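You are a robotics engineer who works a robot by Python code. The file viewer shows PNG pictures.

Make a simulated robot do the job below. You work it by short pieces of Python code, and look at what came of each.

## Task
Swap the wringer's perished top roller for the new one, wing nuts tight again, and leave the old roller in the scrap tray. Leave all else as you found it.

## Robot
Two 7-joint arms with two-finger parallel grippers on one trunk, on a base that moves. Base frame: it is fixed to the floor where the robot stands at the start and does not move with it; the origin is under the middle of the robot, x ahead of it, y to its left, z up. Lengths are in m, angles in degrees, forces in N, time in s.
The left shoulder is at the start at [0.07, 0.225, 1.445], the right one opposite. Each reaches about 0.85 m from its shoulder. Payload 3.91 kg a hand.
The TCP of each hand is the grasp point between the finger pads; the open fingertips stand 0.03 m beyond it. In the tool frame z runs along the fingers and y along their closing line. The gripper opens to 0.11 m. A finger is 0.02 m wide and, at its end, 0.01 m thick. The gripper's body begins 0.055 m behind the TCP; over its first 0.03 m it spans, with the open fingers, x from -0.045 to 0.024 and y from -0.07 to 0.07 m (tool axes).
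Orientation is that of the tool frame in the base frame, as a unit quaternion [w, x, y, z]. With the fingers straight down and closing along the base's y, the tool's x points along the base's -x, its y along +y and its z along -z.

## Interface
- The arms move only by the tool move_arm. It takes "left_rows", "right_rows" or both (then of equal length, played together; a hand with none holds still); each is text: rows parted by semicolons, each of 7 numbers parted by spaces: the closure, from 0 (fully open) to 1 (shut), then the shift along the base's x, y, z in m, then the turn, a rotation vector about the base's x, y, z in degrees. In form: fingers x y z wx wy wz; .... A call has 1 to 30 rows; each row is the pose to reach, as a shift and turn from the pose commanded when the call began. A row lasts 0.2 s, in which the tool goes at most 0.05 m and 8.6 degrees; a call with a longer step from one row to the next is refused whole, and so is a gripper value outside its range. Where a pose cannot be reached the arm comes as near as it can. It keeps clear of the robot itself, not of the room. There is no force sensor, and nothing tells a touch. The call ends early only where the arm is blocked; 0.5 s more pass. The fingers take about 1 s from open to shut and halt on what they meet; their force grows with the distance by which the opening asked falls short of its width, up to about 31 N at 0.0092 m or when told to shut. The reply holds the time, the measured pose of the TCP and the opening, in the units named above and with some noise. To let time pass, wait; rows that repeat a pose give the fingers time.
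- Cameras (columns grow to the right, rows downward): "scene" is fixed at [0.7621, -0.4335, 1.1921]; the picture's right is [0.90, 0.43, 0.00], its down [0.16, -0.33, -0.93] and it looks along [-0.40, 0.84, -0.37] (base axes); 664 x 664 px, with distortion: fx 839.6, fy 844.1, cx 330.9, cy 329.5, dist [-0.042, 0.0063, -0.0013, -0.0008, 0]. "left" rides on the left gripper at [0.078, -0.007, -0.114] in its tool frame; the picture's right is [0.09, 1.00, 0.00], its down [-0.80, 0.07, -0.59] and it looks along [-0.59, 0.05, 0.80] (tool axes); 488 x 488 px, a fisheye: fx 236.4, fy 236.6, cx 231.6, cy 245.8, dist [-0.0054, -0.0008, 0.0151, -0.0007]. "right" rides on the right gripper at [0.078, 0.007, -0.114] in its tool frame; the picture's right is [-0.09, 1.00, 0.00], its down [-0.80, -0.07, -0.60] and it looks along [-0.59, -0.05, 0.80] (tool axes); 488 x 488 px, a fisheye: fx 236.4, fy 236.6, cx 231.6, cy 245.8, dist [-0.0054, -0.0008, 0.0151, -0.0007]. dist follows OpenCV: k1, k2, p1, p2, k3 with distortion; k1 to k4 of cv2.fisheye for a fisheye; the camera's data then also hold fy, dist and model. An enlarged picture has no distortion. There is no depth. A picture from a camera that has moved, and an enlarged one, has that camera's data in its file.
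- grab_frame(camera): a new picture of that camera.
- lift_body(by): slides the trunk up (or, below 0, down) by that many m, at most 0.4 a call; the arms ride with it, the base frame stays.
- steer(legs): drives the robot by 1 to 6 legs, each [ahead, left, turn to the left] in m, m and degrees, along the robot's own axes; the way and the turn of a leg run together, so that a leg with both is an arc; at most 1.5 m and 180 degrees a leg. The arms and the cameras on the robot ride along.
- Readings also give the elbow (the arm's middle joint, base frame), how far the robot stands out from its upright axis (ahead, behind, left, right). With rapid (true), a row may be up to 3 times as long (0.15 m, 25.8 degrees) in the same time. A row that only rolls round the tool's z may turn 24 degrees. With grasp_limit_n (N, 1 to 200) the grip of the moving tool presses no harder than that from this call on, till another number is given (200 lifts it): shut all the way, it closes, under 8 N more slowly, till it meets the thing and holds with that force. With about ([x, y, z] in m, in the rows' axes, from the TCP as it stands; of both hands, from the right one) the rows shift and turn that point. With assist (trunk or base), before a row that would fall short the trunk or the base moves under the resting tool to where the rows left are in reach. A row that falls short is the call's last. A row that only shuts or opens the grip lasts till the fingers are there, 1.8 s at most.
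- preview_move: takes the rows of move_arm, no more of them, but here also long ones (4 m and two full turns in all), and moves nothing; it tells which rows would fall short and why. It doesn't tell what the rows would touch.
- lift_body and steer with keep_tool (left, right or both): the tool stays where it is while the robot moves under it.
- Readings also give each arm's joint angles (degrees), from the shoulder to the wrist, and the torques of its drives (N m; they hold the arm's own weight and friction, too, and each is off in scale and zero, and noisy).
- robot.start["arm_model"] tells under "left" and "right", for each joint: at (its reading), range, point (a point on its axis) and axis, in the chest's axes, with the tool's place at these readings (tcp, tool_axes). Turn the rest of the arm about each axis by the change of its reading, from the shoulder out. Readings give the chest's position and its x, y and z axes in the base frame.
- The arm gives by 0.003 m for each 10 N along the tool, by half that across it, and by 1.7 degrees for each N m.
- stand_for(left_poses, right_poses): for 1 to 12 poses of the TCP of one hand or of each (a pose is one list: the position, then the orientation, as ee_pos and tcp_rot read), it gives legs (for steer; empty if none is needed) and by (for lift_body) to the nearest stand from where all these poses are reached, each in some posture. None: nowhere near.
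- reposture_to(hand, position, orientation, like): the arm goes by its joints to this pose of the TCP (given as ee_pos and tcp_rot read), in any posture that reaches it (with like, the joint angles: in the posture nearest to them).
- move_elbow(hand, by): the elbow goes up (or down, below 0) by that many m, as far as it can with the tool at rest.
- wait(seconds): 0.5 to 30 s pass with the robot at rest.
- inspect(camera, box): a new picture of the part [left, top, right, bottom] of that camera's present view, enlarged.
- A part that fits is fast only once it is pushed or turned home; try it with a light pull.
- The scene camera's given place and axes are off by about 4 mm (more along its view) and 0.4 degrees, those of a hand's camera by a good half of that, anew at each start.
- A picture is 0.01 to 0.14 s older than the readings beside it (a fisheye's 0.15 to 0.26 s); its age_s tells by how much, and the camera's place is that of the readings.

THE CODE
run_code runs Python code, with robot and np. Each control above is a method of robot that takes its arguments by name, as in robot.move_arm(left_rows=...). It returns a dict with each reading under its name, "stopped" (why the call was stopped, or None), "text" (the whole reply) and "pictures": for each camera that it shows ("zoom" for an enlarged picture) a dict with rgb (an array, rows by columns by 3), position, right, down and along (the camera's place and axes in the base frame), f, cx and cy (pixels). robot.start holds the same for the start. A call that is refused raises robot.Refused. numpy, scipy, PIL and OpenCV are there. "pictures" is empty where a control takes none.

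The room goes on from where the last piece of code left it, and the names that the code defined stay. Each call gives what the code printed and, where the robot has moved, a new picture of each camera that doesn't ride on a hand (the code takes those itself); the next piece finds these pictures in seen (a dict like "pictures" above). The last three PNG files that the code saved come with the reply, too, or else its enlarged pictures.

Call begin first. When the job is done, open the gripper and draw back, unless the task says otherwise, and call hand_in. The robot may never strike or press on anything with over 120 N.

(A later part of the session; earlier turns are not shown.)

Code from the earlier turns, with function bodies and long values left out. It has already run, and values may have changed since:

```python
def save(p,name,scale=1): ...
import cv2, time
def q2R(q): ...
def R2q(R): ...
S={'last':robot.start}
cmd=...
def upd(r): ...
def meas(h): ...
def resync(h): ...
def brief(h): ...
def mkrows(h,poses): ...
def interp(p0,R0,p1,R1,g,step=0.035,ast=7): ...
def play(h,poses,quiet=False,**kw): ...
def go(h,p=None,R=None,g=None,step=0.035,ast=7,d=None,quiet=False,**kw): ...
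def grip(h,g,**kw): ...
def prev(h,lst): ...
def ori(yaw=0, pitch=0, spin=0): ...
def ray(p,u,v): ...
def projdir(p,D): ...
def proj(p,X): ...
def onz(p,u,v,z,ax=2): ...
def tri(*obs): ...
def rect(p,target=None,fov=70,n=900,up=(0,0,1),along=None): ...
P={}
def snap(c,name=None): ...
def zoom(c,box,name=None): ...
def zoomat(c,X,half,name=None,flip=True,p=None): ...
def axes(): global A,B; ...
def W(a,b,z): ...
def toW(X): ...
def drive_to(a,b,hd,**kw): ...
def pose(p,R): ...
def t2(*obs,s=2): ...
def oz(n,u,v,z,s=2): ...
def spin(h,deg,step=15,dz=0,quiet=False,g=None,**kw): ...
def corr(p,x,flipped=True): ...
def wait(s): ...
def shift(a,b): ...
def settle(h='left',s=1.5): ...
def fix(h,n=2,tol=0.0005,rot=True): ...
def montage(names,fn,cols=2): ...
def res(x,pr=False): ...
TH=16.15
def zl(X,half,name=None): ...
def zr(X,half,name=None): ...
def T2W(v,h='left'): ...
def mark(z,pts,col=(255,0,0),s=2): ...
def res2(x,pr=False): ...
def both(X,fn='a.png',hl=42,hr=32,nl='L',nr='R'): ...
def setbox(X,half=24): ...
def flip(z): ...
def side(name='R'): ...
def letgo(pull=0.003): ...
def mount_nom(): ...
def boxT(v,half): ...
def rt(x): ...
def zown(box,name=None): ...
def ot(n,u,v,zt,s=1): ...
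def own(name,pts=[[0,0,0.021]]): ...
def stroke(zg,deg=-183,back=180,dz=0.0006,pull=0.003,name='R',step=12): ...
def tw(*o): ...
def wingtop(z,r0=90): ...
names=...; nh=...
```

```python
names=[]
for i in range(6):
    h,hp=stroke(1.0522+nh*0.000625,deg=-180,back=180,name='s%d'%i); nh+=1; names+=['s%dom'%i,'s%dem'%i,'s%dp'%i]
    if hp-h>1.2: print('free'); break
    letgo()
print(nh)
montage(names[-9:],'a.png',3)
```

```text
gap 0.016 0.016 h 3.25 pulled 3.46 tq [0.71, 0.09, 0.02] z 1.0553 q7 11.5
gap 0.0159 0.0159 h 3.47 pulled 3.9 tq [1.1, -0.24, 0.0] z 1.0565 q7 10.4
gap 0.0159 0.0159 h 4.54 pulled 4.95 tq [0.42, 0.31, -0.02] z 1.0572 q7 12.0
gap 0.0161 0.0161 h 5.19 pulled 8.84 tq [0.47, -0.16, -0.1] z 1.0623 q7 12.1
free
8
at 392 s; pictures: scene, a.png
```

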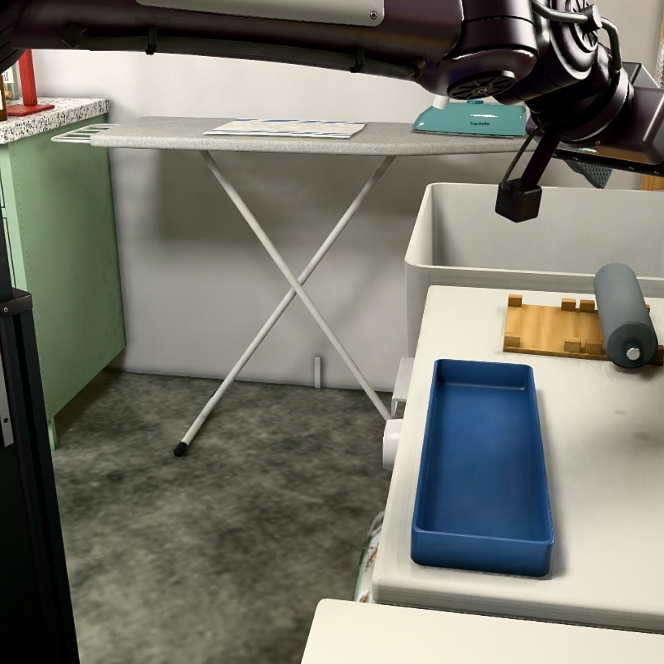

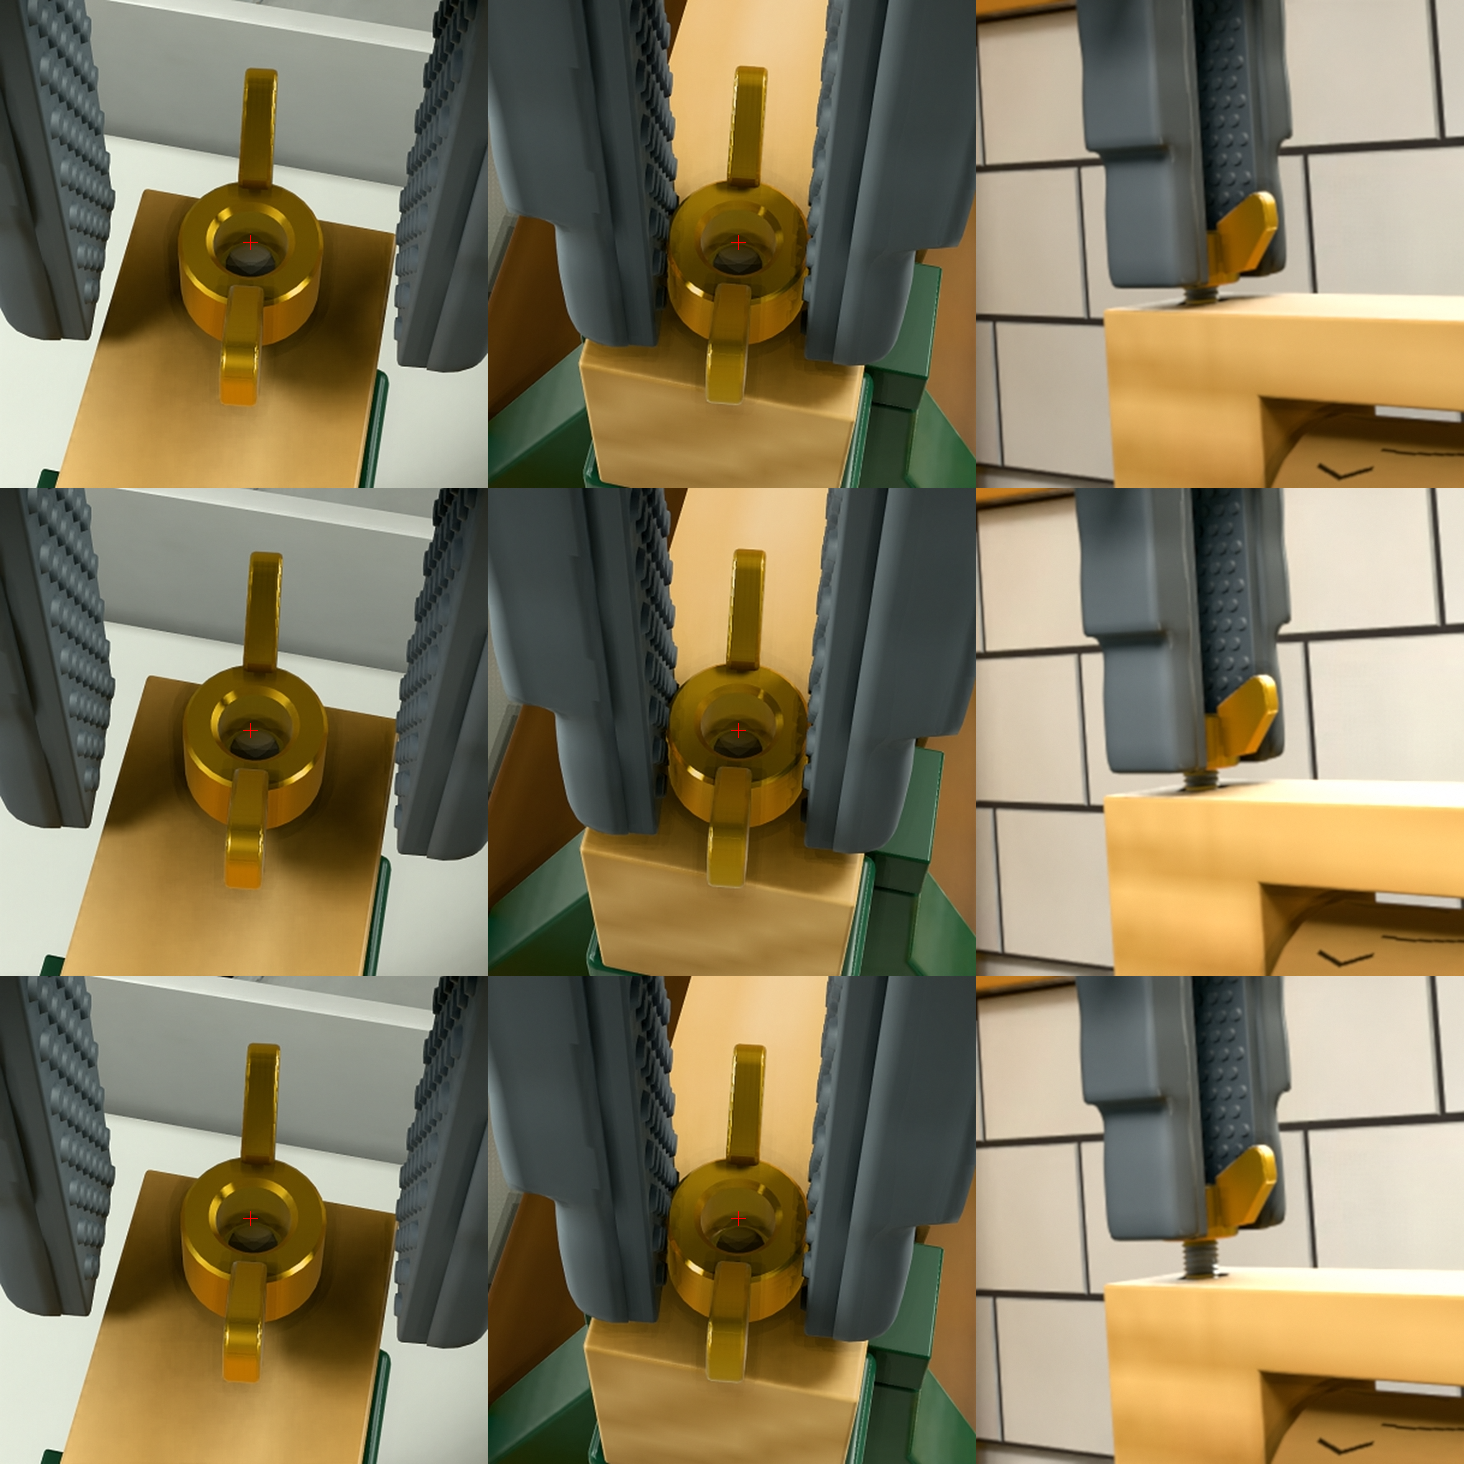

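```python
S['refL']=(cmd['left']['p'].copy(),cmd['left']['R']); print(toW(cmd['left']['p']))
go('left',d=[0,0,0.01],step=0.004); wait(1); side('b1'); own('b2')
go('left',d=[0,0,0.025],step=0.01); wait(1); side('b3'); zown(boxT([0,0,0.04],42),'b4')
montage(['b1','b2m','b3','b4'],'a.png')
go('right',W(-0.2,-0.2,1.06),ori(TH+40,55))
go('right',W(-0.2,-0.40,1.05),ori(TH+60,45))
go('left',W(-0.12,-0.08,1.10),ori(TH,0,90),step=0.03)
go('left',W(-0.12,-0.08,0.895),step=0.02); wait(1)
setbox(W(-0.12,-0.08,0.862),20)
names=[]
for i,z in enumerate([0.886,0.883,0.881,0.8795]):
    go('left',W(-0.12,-0.08,z),step=0.003,quiet=True); wait(1); side('d%d'%i); names.append('d%d'%i); print(z,S['last']['left_ee_pos'],S['last']['left_joint torques'])
montage(names,'b.png')
```

```text
[-0.0002  0.137   1.0602]
left t 393.3 p [0.807  0.5148 1.07  ] err [-0.0004 -0.0007 -0.0002] rerr [-0.4  0.3  0.1] gap 0.0161 q [74.8, 51.7, -82.9, 32.8, -79.4, -0.7, 12.8] stop None
left t 395.8 p [0.8084 0.5138 1.094 ] err [ 0.001  -0.0017 -0.0012] rerr [-0.4  0.3  0.1] gap 0.0161 q [77.5, 53.0, -82.4, 34.9, -82.5, -2.1, 13.6] stop None
right t 398.3 p [0.7095 0.1369 1.0602] err [0.0003 0.0006 0.0002] rerr [ 0.  -0.3  0.2] gap 0.1102 q [29.0, 9.3, -53.8, 82.8, -32.7, -26.2, 31.3] stop None
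right t 400.1 p [ 0.7659 -0.0547  1.0502] err [0.001  0.0011 0.0002] rerr [ 0.3 -0.1  0.1] gap 0.1102 q [50.8, 18.8, -51.1, 55.9, -66.4, -0.5, 18.7] stop None
left t 403.1 p [0.7535 0.2734 1.0994] err [ 0.0008 -0.0004 -0.0006] rerr [-0.1  0.4 -0.1] gap 0.0161 q [92.1, 51.9, -107.8, 86.5, -73.8, 2.4, 60.6] stop None
left t 405.7 p [0.7531 0.2739 0.8944] err [ 0.0004  0.0001 -0.0006] rerr [-0.1  0.4 -0.1] gap 0.0161 q [69.1, 35.8, -115.0, 59.0, -49.3, 3.3, 54.0] stop None
0.886 [0.7529, 0.2739, 0.8863] [16.01, 2.51, 5.48, -0.22, -0.07, 0.03, 0.0]
0.883 [0.7523, 0.2734, 0.8831] [15.8, 2.53, 5.53, -0.6, -0.09, 0.02, -0.02]
0.881 [0.7541, 0.273, 0.8806] [15.99, 2.68, 5.51, -0.23, -0.12, 0.0, -0.03]
0.8795 [0.7539, 0.2726, 0.8802] [14.3, 1.76, 5.3, -0.05, 0.04, 0.08, 0.01]
at 413 s; pictures: scene, a.png, b.png
```

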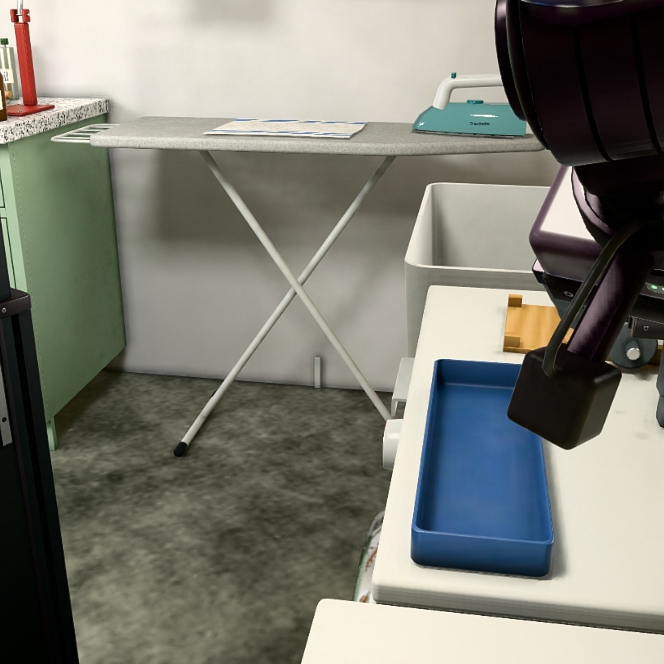

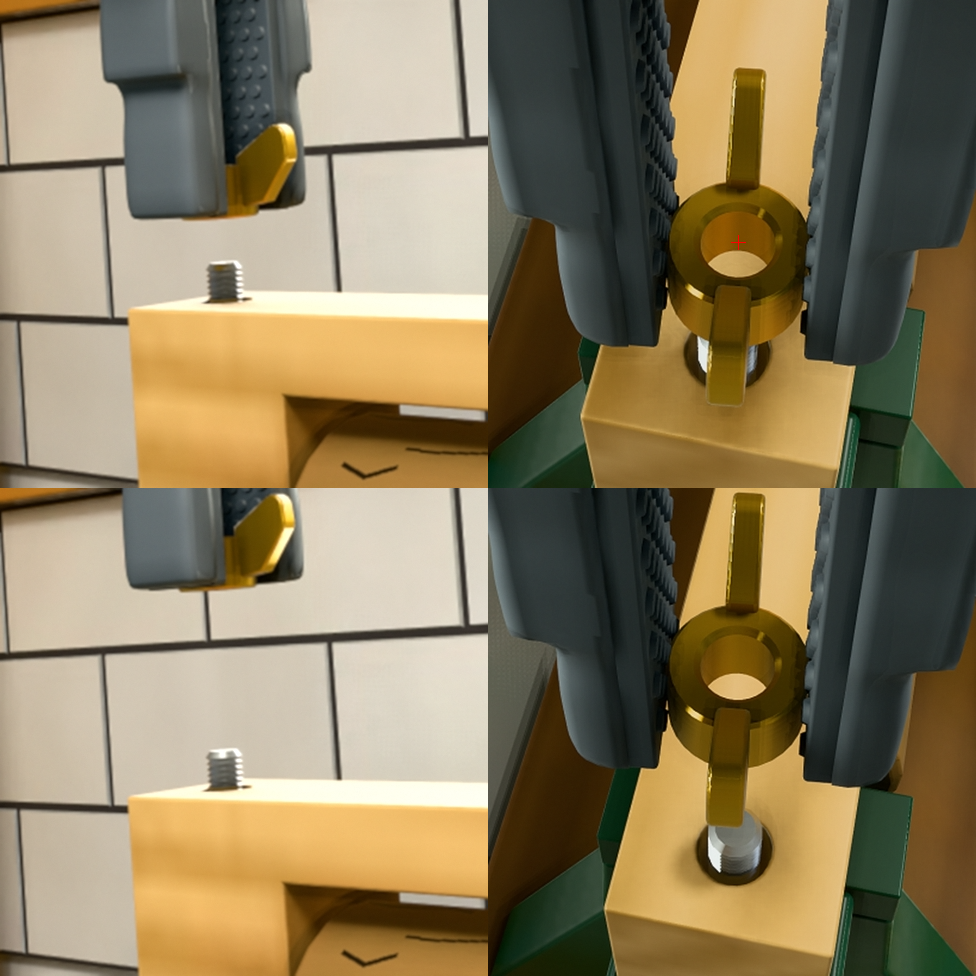

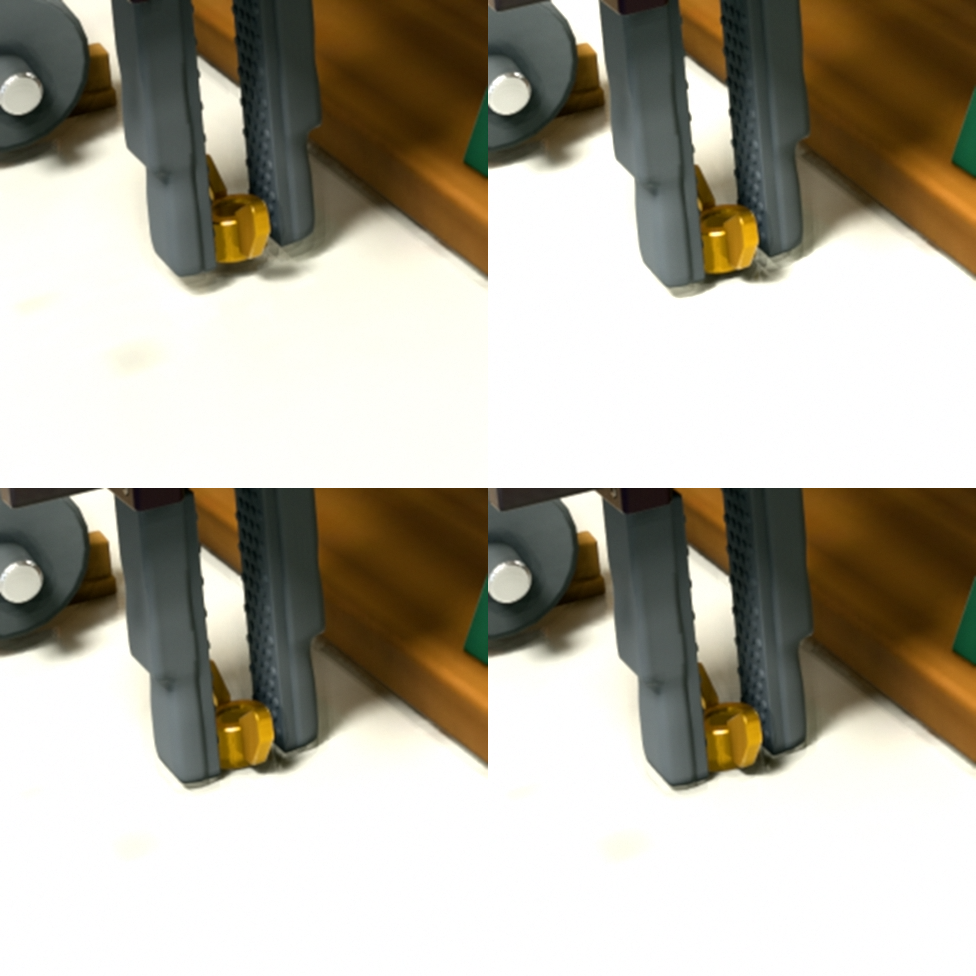

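```python
go('left',W(-0.12,-0.08,0.8805),quiet=True)
S['parkL']=(cmd['left']['p'].copy(),cmd['left']['R'])
grip('left',0.82,quiet=True);grip('left',0.68,quiet=True); wait(0.5); own('pk3')
go('left',d=[0,0,0.04],step=0.01); wait(0.5); side('pk4')
go('left',W(-0.12,-0.08,1.09),step=0.03)
go('left',W(0,0,1.08),ori(TH,0,90),g=0.45,step=0.03)
go('right',W(-0.2,-0.17,1.07),ori(TH+35,57))
go('left',W(0,0,1.034),step=0.01); wait(1); brief('left')
zown(boxT([0,0,0.022],75),'g1'); P['g1m']={'rgb':np.array(mark(P['g1']['tool'],[[x,y,0.0145] for x in(-0.02,0,0.02) for y in (-0.017,0.017)],s=1))}
setbox(W(0,0,1.02),40); side('g2')
montage(['pk3m','pk4','g1m','g2'],'a.png')
p=snap('right'); save(rect(p,W(0,0,1.0),fov=80),'b.png')
```

```text
left t 417.3 p [0.7535 0.2735 0.9197] err [ 0.0008 -0.0003 -0.0008] rerr [-0.3  0.  -0.1] gap 0.0346 q [71.8, 39.3, -113.3, 64.6, -52.3, 1.1, 54.6] stop None
left t 419.5 p [0.7529 0.2741 1.0906] err [0.0002 0.0003 0.0006] rerr [-0.2 -0.  -0.1] gap 0.0346 q [91.2, 51.3, -108.8, 85.9, -72.0, 1.8, 60.6] stop None
left t 421.5 p [0.8467 0.3834 1.0813] err [ 0.001  -0.0006  0.0013] rerr [-0.3  0.2 -0.1] gap 0.0609 q [88.1, 41.2, -113.5, 45.8, -70.5, 15.9, 33.5] stop None
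right t 423.4 p [0.7015 0.1652 1.0701] err [0.0006 0.0001 0.0001] rerr [ 0.2 -0.   0.2] gap 0.1102 q [25.9, 6.7, -56.7, 84.7, -22.7, -30.1, 29.5] stop None
left t 425.2 p [0.8459 0.3832 1.0344] err [ 0.0002 -0.0008  0.0004] rerr [-0.3  0.  -0.1] gap 0.0609 q [81.8, 37.3, -113.7, 39.1, -65.8, 17.4, 32.7] stop None
left t 426.2 p [0.846  0.3832 1.0344] err [ 0.0003 -0.0008  0.0004] rerr [-0.3  0.  -0.1] gap 0.0609 q [81.8, 37.3, -113.7, 39.1, -65.8, 17.4, 32.7] stop None
at 426 s; pictures: scene, a.png, b.png
```

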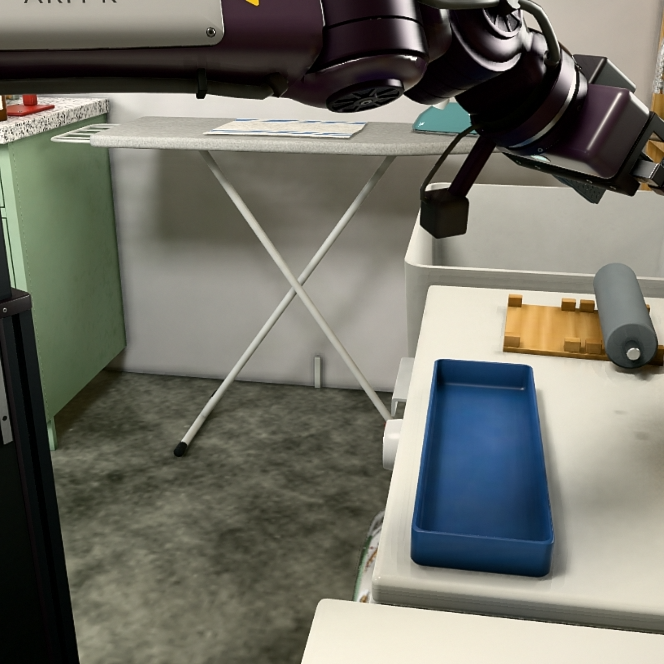

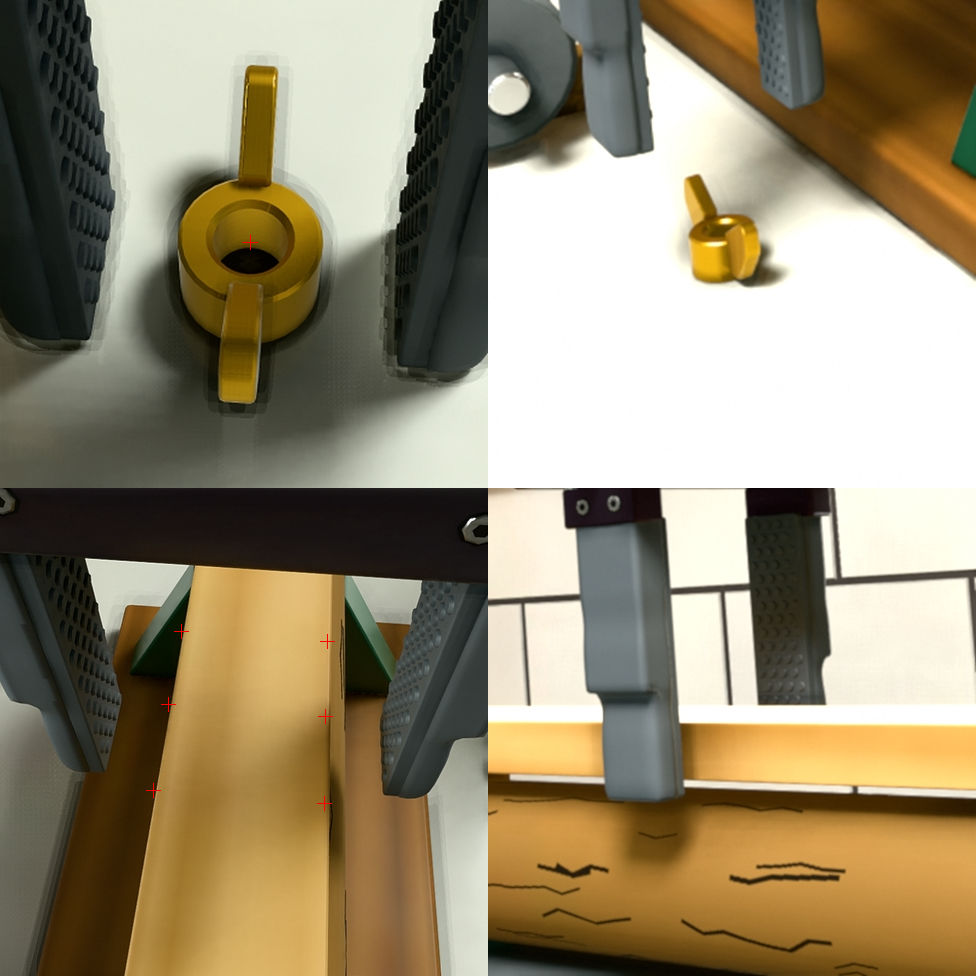

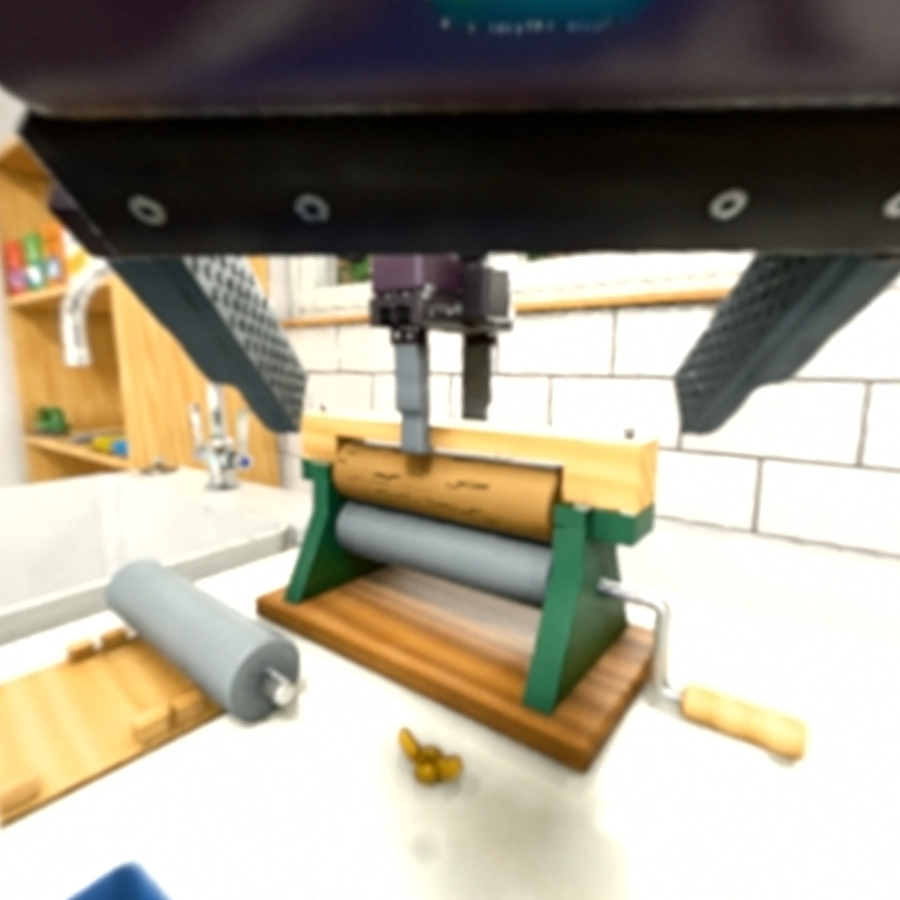

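```python
go('left',W(-0.0008,0,1.033),quiet=True); grip('left',1.0); wait(0.5)
S['barpose']=(cmd['left']['p'].copy(),cmd['left']['R'])
p=snap('right')
def mkbox(p,X,half):
    u,v=proj(p,X); return [int(u-half),int(v-half),int(u-half)+2*half,int(v-half)+2*half]
BL=mkbox(p,W(0,0.13,1.02),24); BR=mkbox(p,W(0,-0.13,1.02),32)
def ends(tag):
    P[tag+'L']=flip(zoom('right',BL)); P[tag+'R']=flip(zoom('right',BR)); return [tag+'L',tag+'R']
names=ends('e0'); print(S['last']['left_joint torques']); P['bar_own0']=snap('left')
go('left',d=[0,0,0.006],step=0.002); wait(1); names+=ends('e1'); print(S['last']['left_joint torques'])
montage(names,'a.png')
```

```text
left t 427.9 p [0.8451 0.3836 1.0329] err [ 0.0002 -0.0002 -0.0001] rerr [-0.3  0.2 -0.1] gap 0.0334 q [81.7, 37.1, -113.7, 38.7, -66.0, 17.7, 32.5] stop None
[17.04, 0.8, 5.1, -1.89, 0.12, 0.16, -0.01]
left t 429.5 p [0.8446 0.3844 1.0389] err [-0.0003  0.0006 -0.0001] rerr [-0.3  0.4 -0.1] gap 0.0334 q [82.4, 38.0, -113.4, 40.1, -66.5, 17.2, 32.6] stop None
[18.33, 0.96, 5.2, -2.12, -0.07, 0.03, -0.04]
at 431 s; pictures: scene, a.png
```

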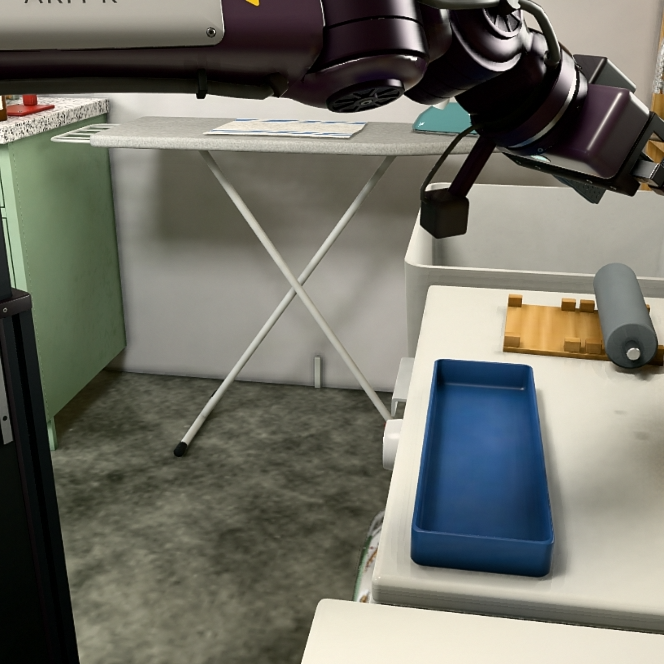

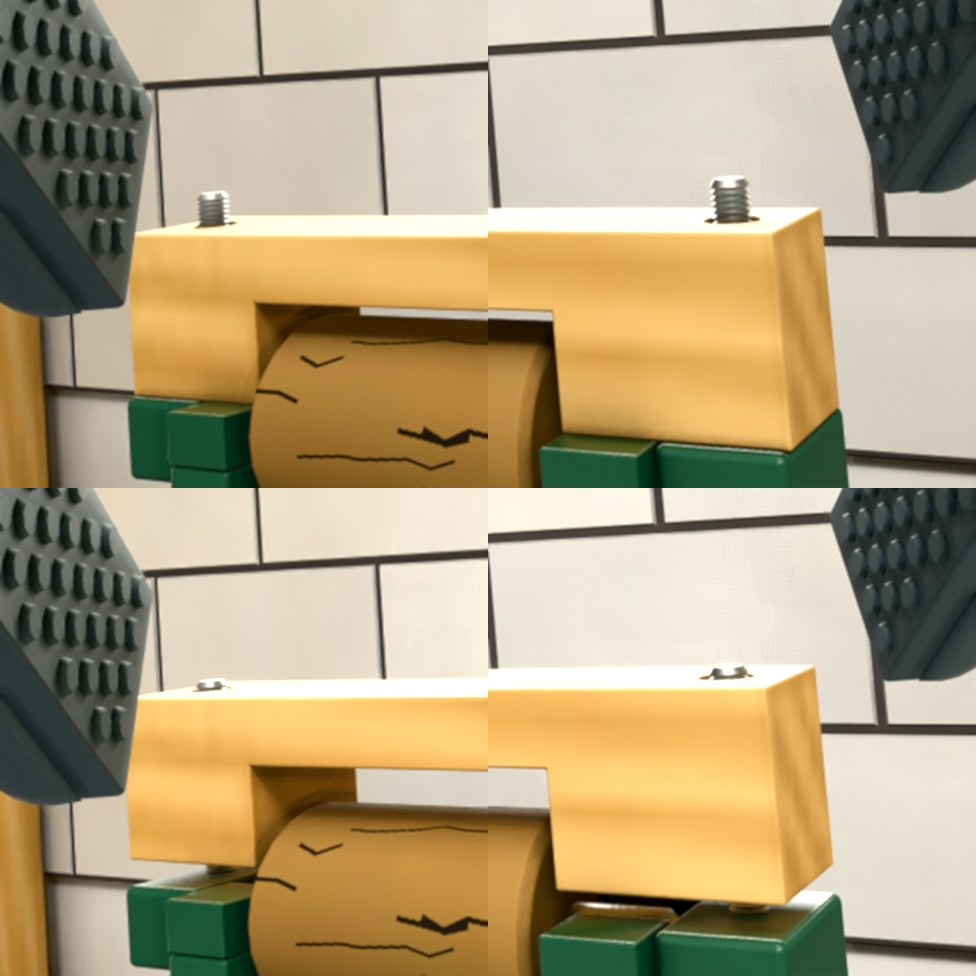

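```python
BL2=mkbox(p,W(0,0.13,1.035),24); BR2=mkbox(p,W(0,-0.13,1.035),32); BL,BR=BL2,BR2
go('left',d=[0,0,0.019],step=0.003); wait(1); names=ends('e2'); print(S['last']['left_joint torques'])
go('left',d=[0,0,0.019],step=0.003); wait(1); names+=ends('e3'); print(S['last']['left_joint torques'])
go('left',d=[0,0,0.010],step=0.003); wait(1); names+=ends('e4'); print(S['last']['left_joint torques'])
S['rview_bar']=(cmd['right']['p'].copy(),cmd['right']['R'])
montage(names,'a.png')
```

```text
left t 432.4 p [0.8437 0.384  1.0593] err [-0.0012  0.0002  0.0013] rerr [-0.3  0.4 -0.1] gap 0.0334 q [85.0, 39.8, -112.7, 43.1, -68.8, 16.0, 32.8] stop None
[18.07, 0.51, 5.51, -1.85, -0.07, -0.05, 0.06]
left t 435.3 p [0.8453 0.3834 1.0776] err [ 0.0004 -0.0004  0.0006] rerr [-0.3  0.4 -0.1] gap 0.0334 q [89.2, 41.2, -116.1, 47.0, -69.5, 17.6, 34.9] stop None
[18.18, 0.12, 6.17, -2.02, -0.09, -0.03, -0.04]
left t 437.5 p [0.8461 0.3819 1.0883] err [ 0.0012 -0.0019  0.0013] rerr [-0.3  0.4 -0.2] gap 0.0334 q [90.4, 41.6, -115.9, 47.6, -70.7, 17.4, 34.7] stop None
[18.13, -0.04, 5.99, -1.97, -0.05, -0.01, -0.05]
at 439 s; pictures: scene, a.png
```

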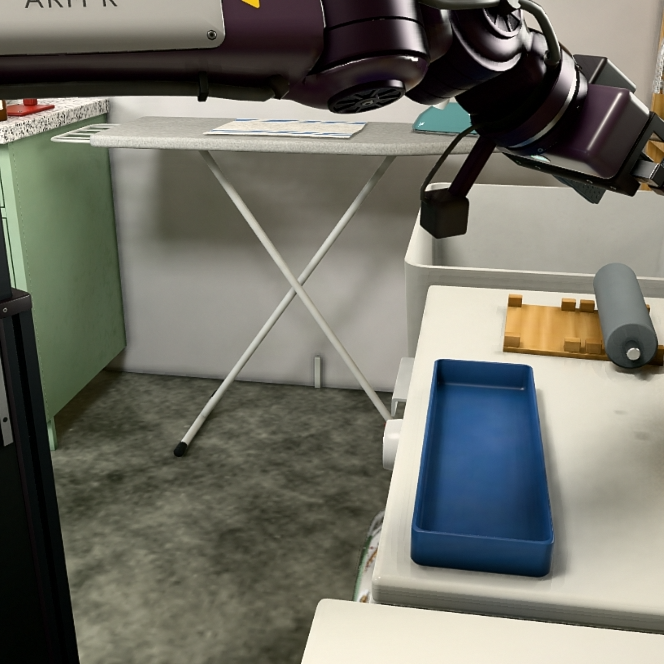

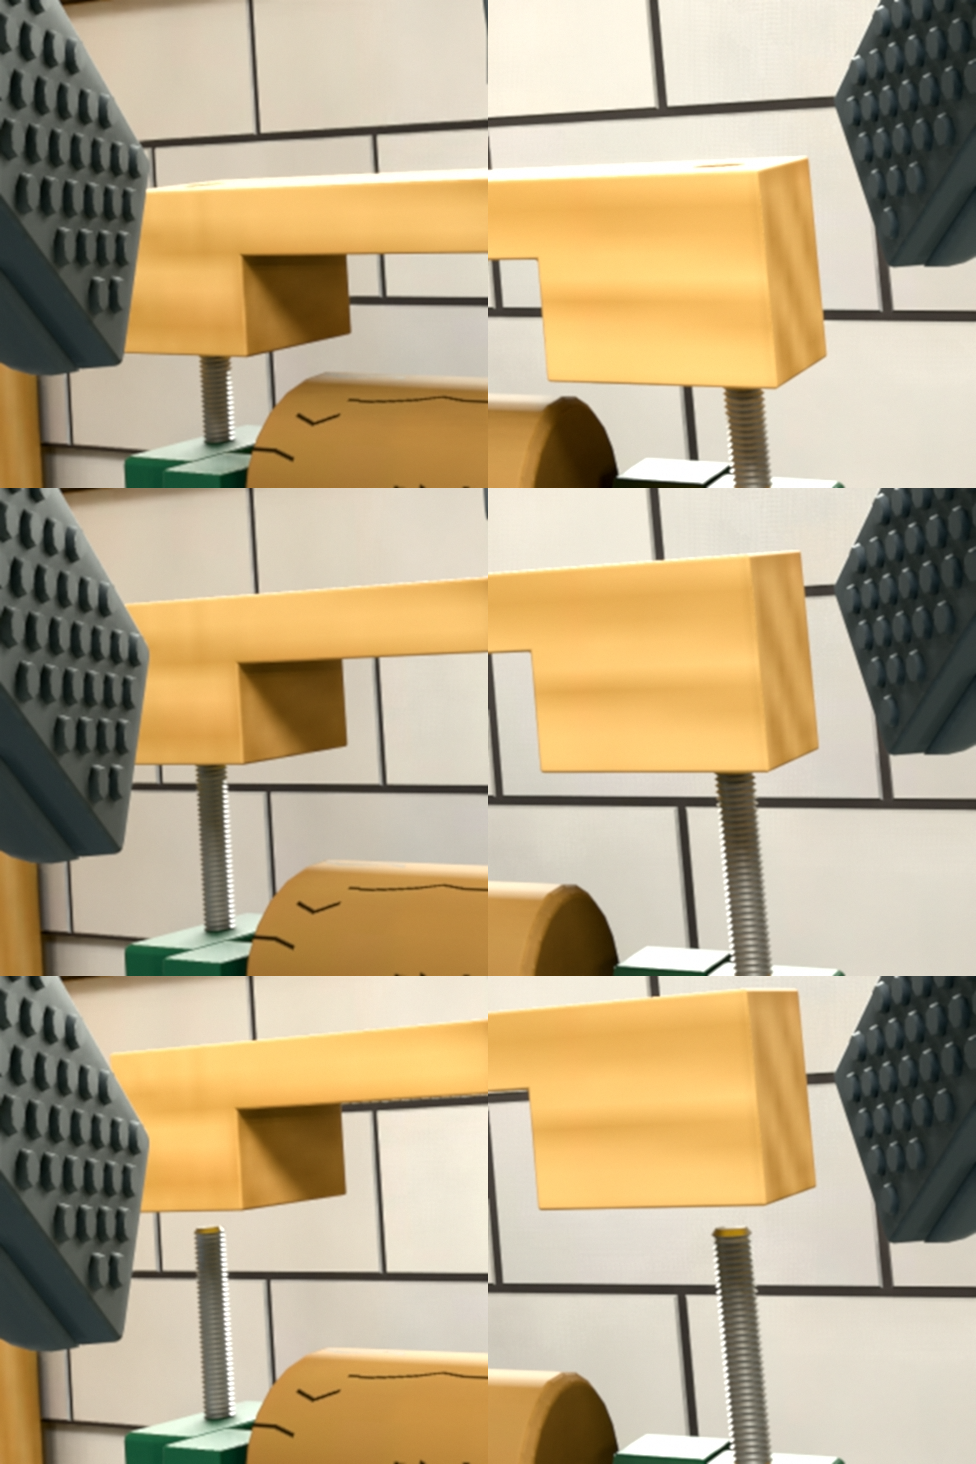

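```python
P['bar_own1']=snap('left'); S['barup']=(cmd['left']['p'].copy(),cmd['left']['R'])
go('left',d=[0,0,0.012],step=0.006,quiet=True)
go('right',W(-0.22,-0.46,1.06),ori(TH+60,45))
go('left',W(-0.10,-0.05,1.10),step=0.02,quiet=True)
go('left',W(-0.19,-0.163,1.03),step=0.02,quiet=True)
go('left',W(-0.19,-0.163,0.92),step=0.015); wait(1)
p=snap('right'); save(rect(p,W(-0.19,-0.17,0.88),fov=80),'a.png')
save(P['bar_own1'],'b.png',2)
```

```text
right t 441.8 p [ 0.7621 -0.1166  1.0599] err [-0.0002  0.0024 -0.0001] rerr [ 0.1  0.  -0.1] gap 0.1102 q [51.9, 24.6, -49.7, 55.5, -70.6, 3.3, 16.0] stop None
left t 449.2 p [0.7094 0.1742 0.9209] err [ 0.0009 -0.0004  0.0009] rerr [-0.2  0.5 -0.2] gap 0.0334 q [71.8, 32.5, -112.9, 73.7, -54.3, -5.8, 68.2] stop None
at 450 s; pictures: scene, a.png, b.png
```

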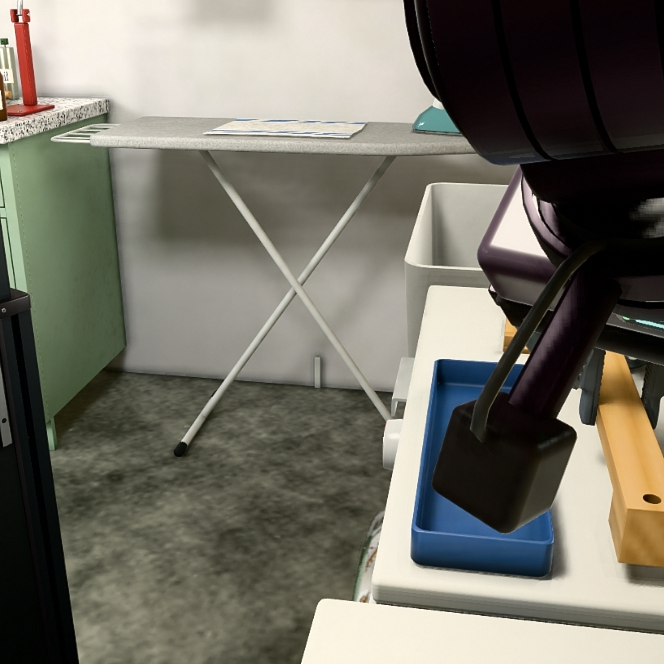

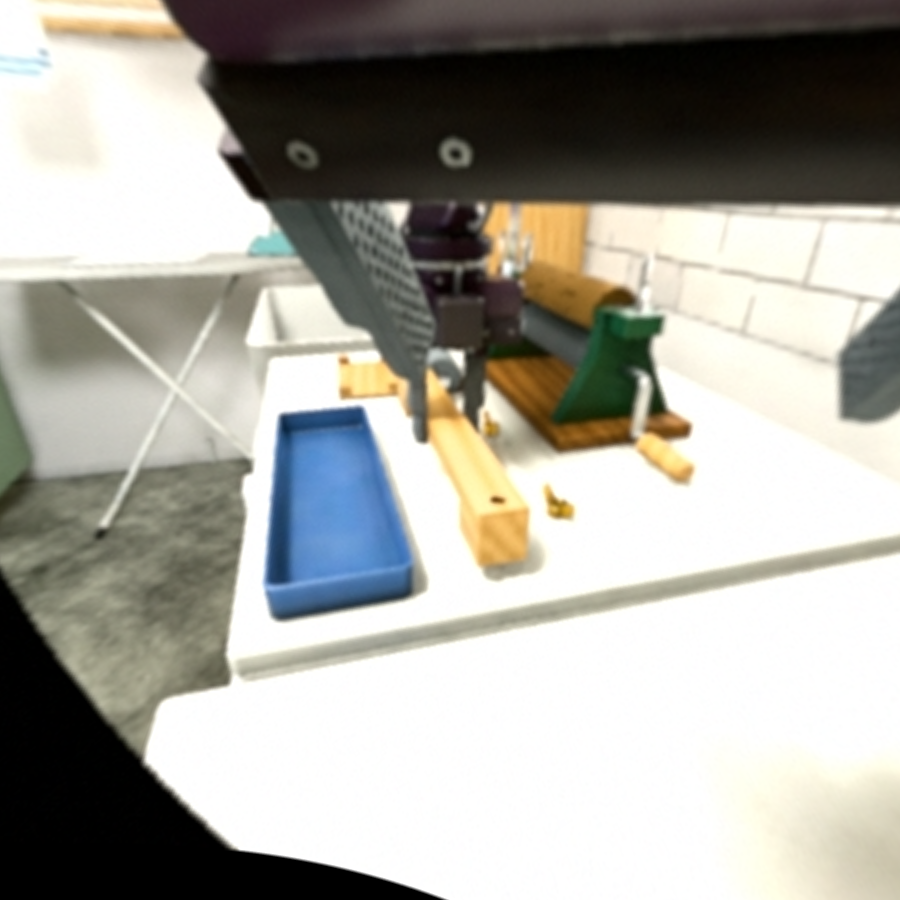

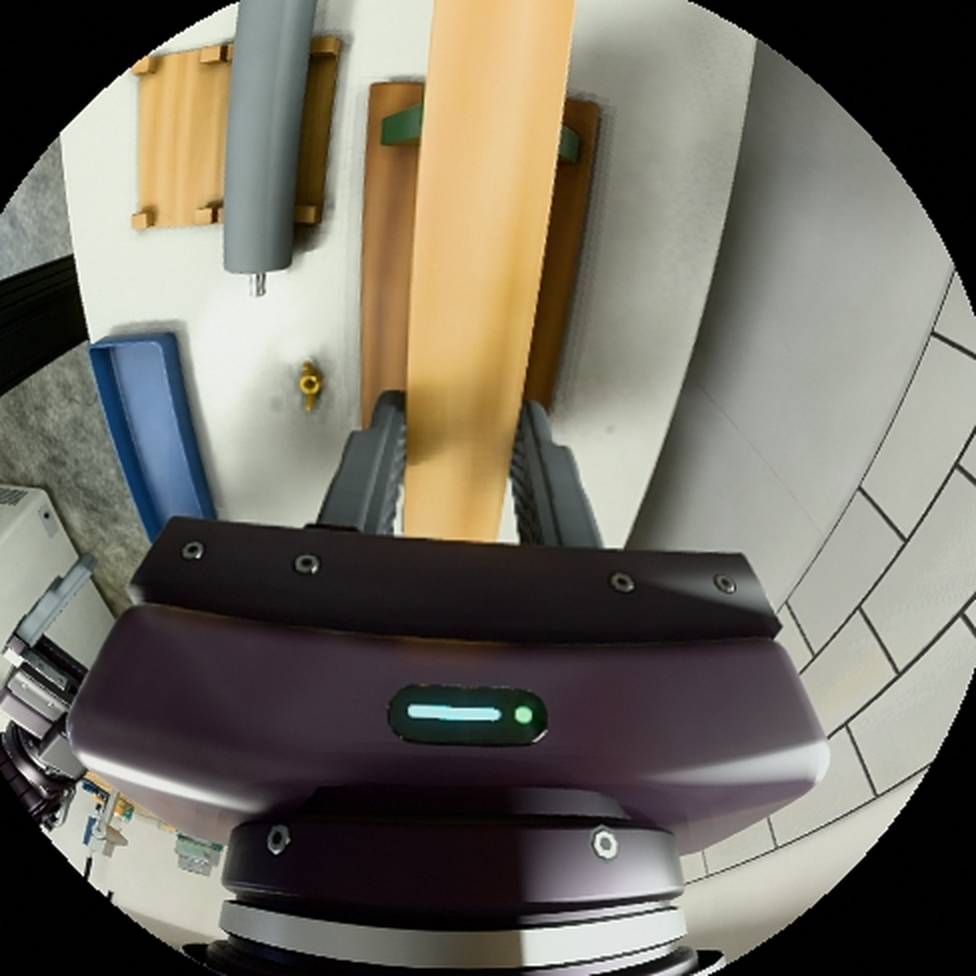

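```python
go('left',W(-0.19,-0.158,0.91),step=0.005,quiet=True)
setbox(W(-0.19,-0.29,0.87),26); names=[]
for i,z in enumerate([0.906,0.904,0.902]):
    go('left',W(-0.19,-0.158,z),step=0.002,quiet=True); wait(1); side('d%d'%i); names.append('d%d'%i); print(z,S['last']['left_ee_pos'],S['last']['left_joint torques'])
montage(names,'a.png',3)
```

```text
0.906 [0.7073, 0.179, 0.9064] [16.1, 0.97, 7.49, 1.11, -0.08, 0.02, -0.06]
0.904 [0.7077, 0.1798, 0.9043] [15.91, 0.89, 7.35, 1.02, -0.08, 0.01, -0.01]
0.902 [0.7067, 0.1786, 0.9012] [15.81, 0.98, 7.15, 1.35, -0.12, 0.01, 0.0]
at 457 s; pictures: scene, a.png
```

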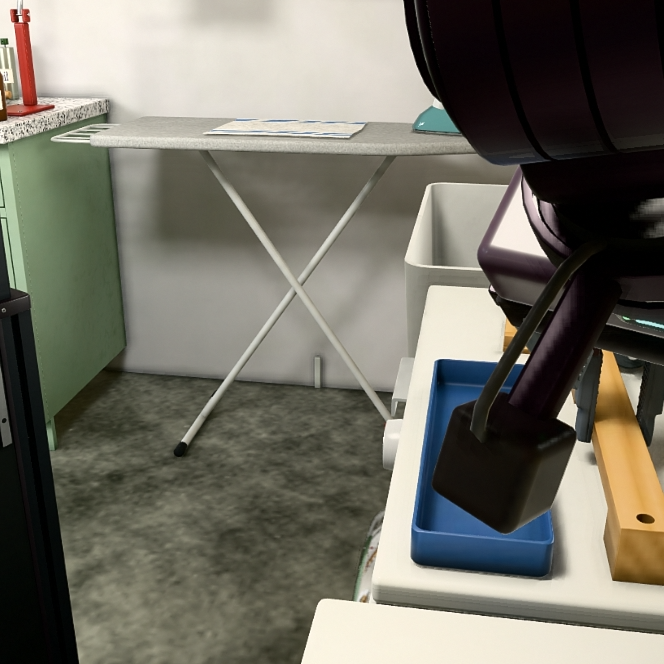

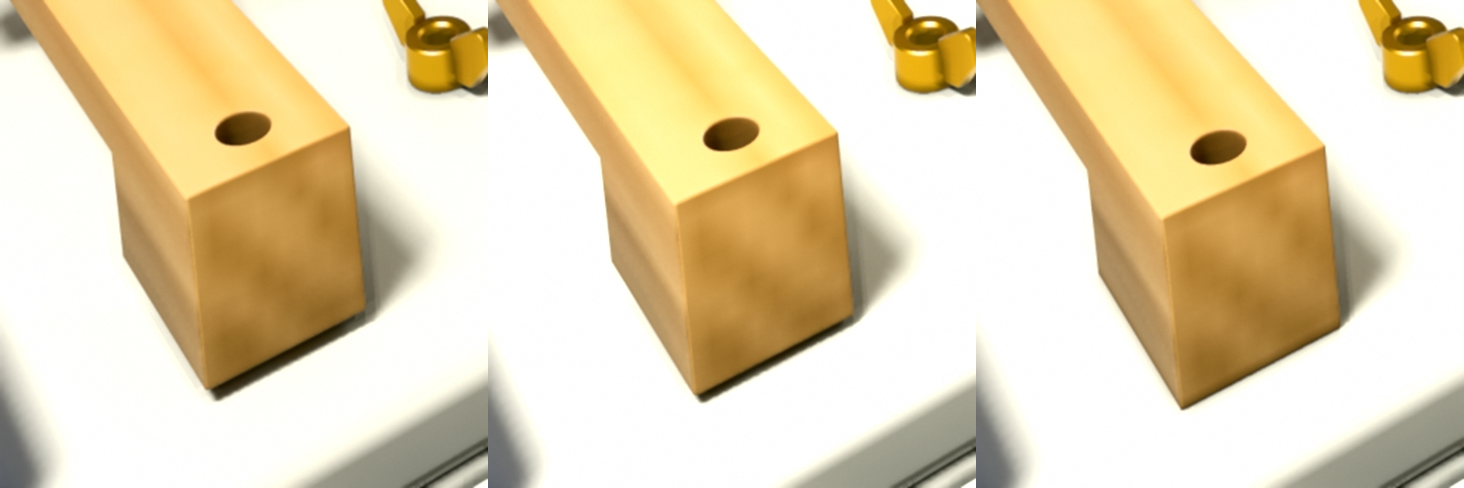

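```python
go('left',W(-0.19,-0.158,0.901),quiet=True); wait(1); side('d0'); print(S['last']['left_joint torques'])
S['parkB']=(cmd['left']['p'].copy(),cmd['left']['R']); S['rview_park']=(cmd['right']['p'].copy(),cmd['right']['R']); S['box_park']=S['box']
P['bar_own2']=snap('left')
grip('left',0.62,quiet=True); grip('left',0.5,quiet=True); wait(0.5); side('d1')
go('left',d=[0,0,0.05],step=0.012,quiet=True); wait(0.5); side('d2')
montage(['d0','d1','d2'],'a.png',3)
go('left',W(-0.19,-0.158,1.09),step=0.03,quiet=True)
go('left',W(0,-0.09,1.09),g=0.2,step=0.03); wait(1)
zl(W(0,-0.115,0.98),60,'v1'); save(P['v1'],'b.png',2)
go('left',W(0,0.06,1.09),step=0.03); wait(1)
zl(W(0,0.115,0.98),60,'v2'); save(P['v2'],'c.png',2)
```

```text
[15.05, 1.54, 6.5, 0.74, -0.33, -0.02, -0.06]
left t 465.8 p [0.8732 0.2973 1.0889] err [ 0.0025 -0.0003 -0.0011] rerr [-0.1  0.1 -0.1] gap 0.0885 q [89.1, 28.4, -117.1, 39.6, -70.7, 20.3, 40.6] stop None
left t 469.1 p [0.8288 0.4422 1.0902] err [-0.0002  0.0006  0.0002] rerr [-0.1  0.1 -0.1] gap 0.0885 q [92.3, 47.7, -120.5, 49.2, -68.1, 19.6, 30.7] stop None
at 470 s; pictures: scene, a.png, b.png, c.png
```

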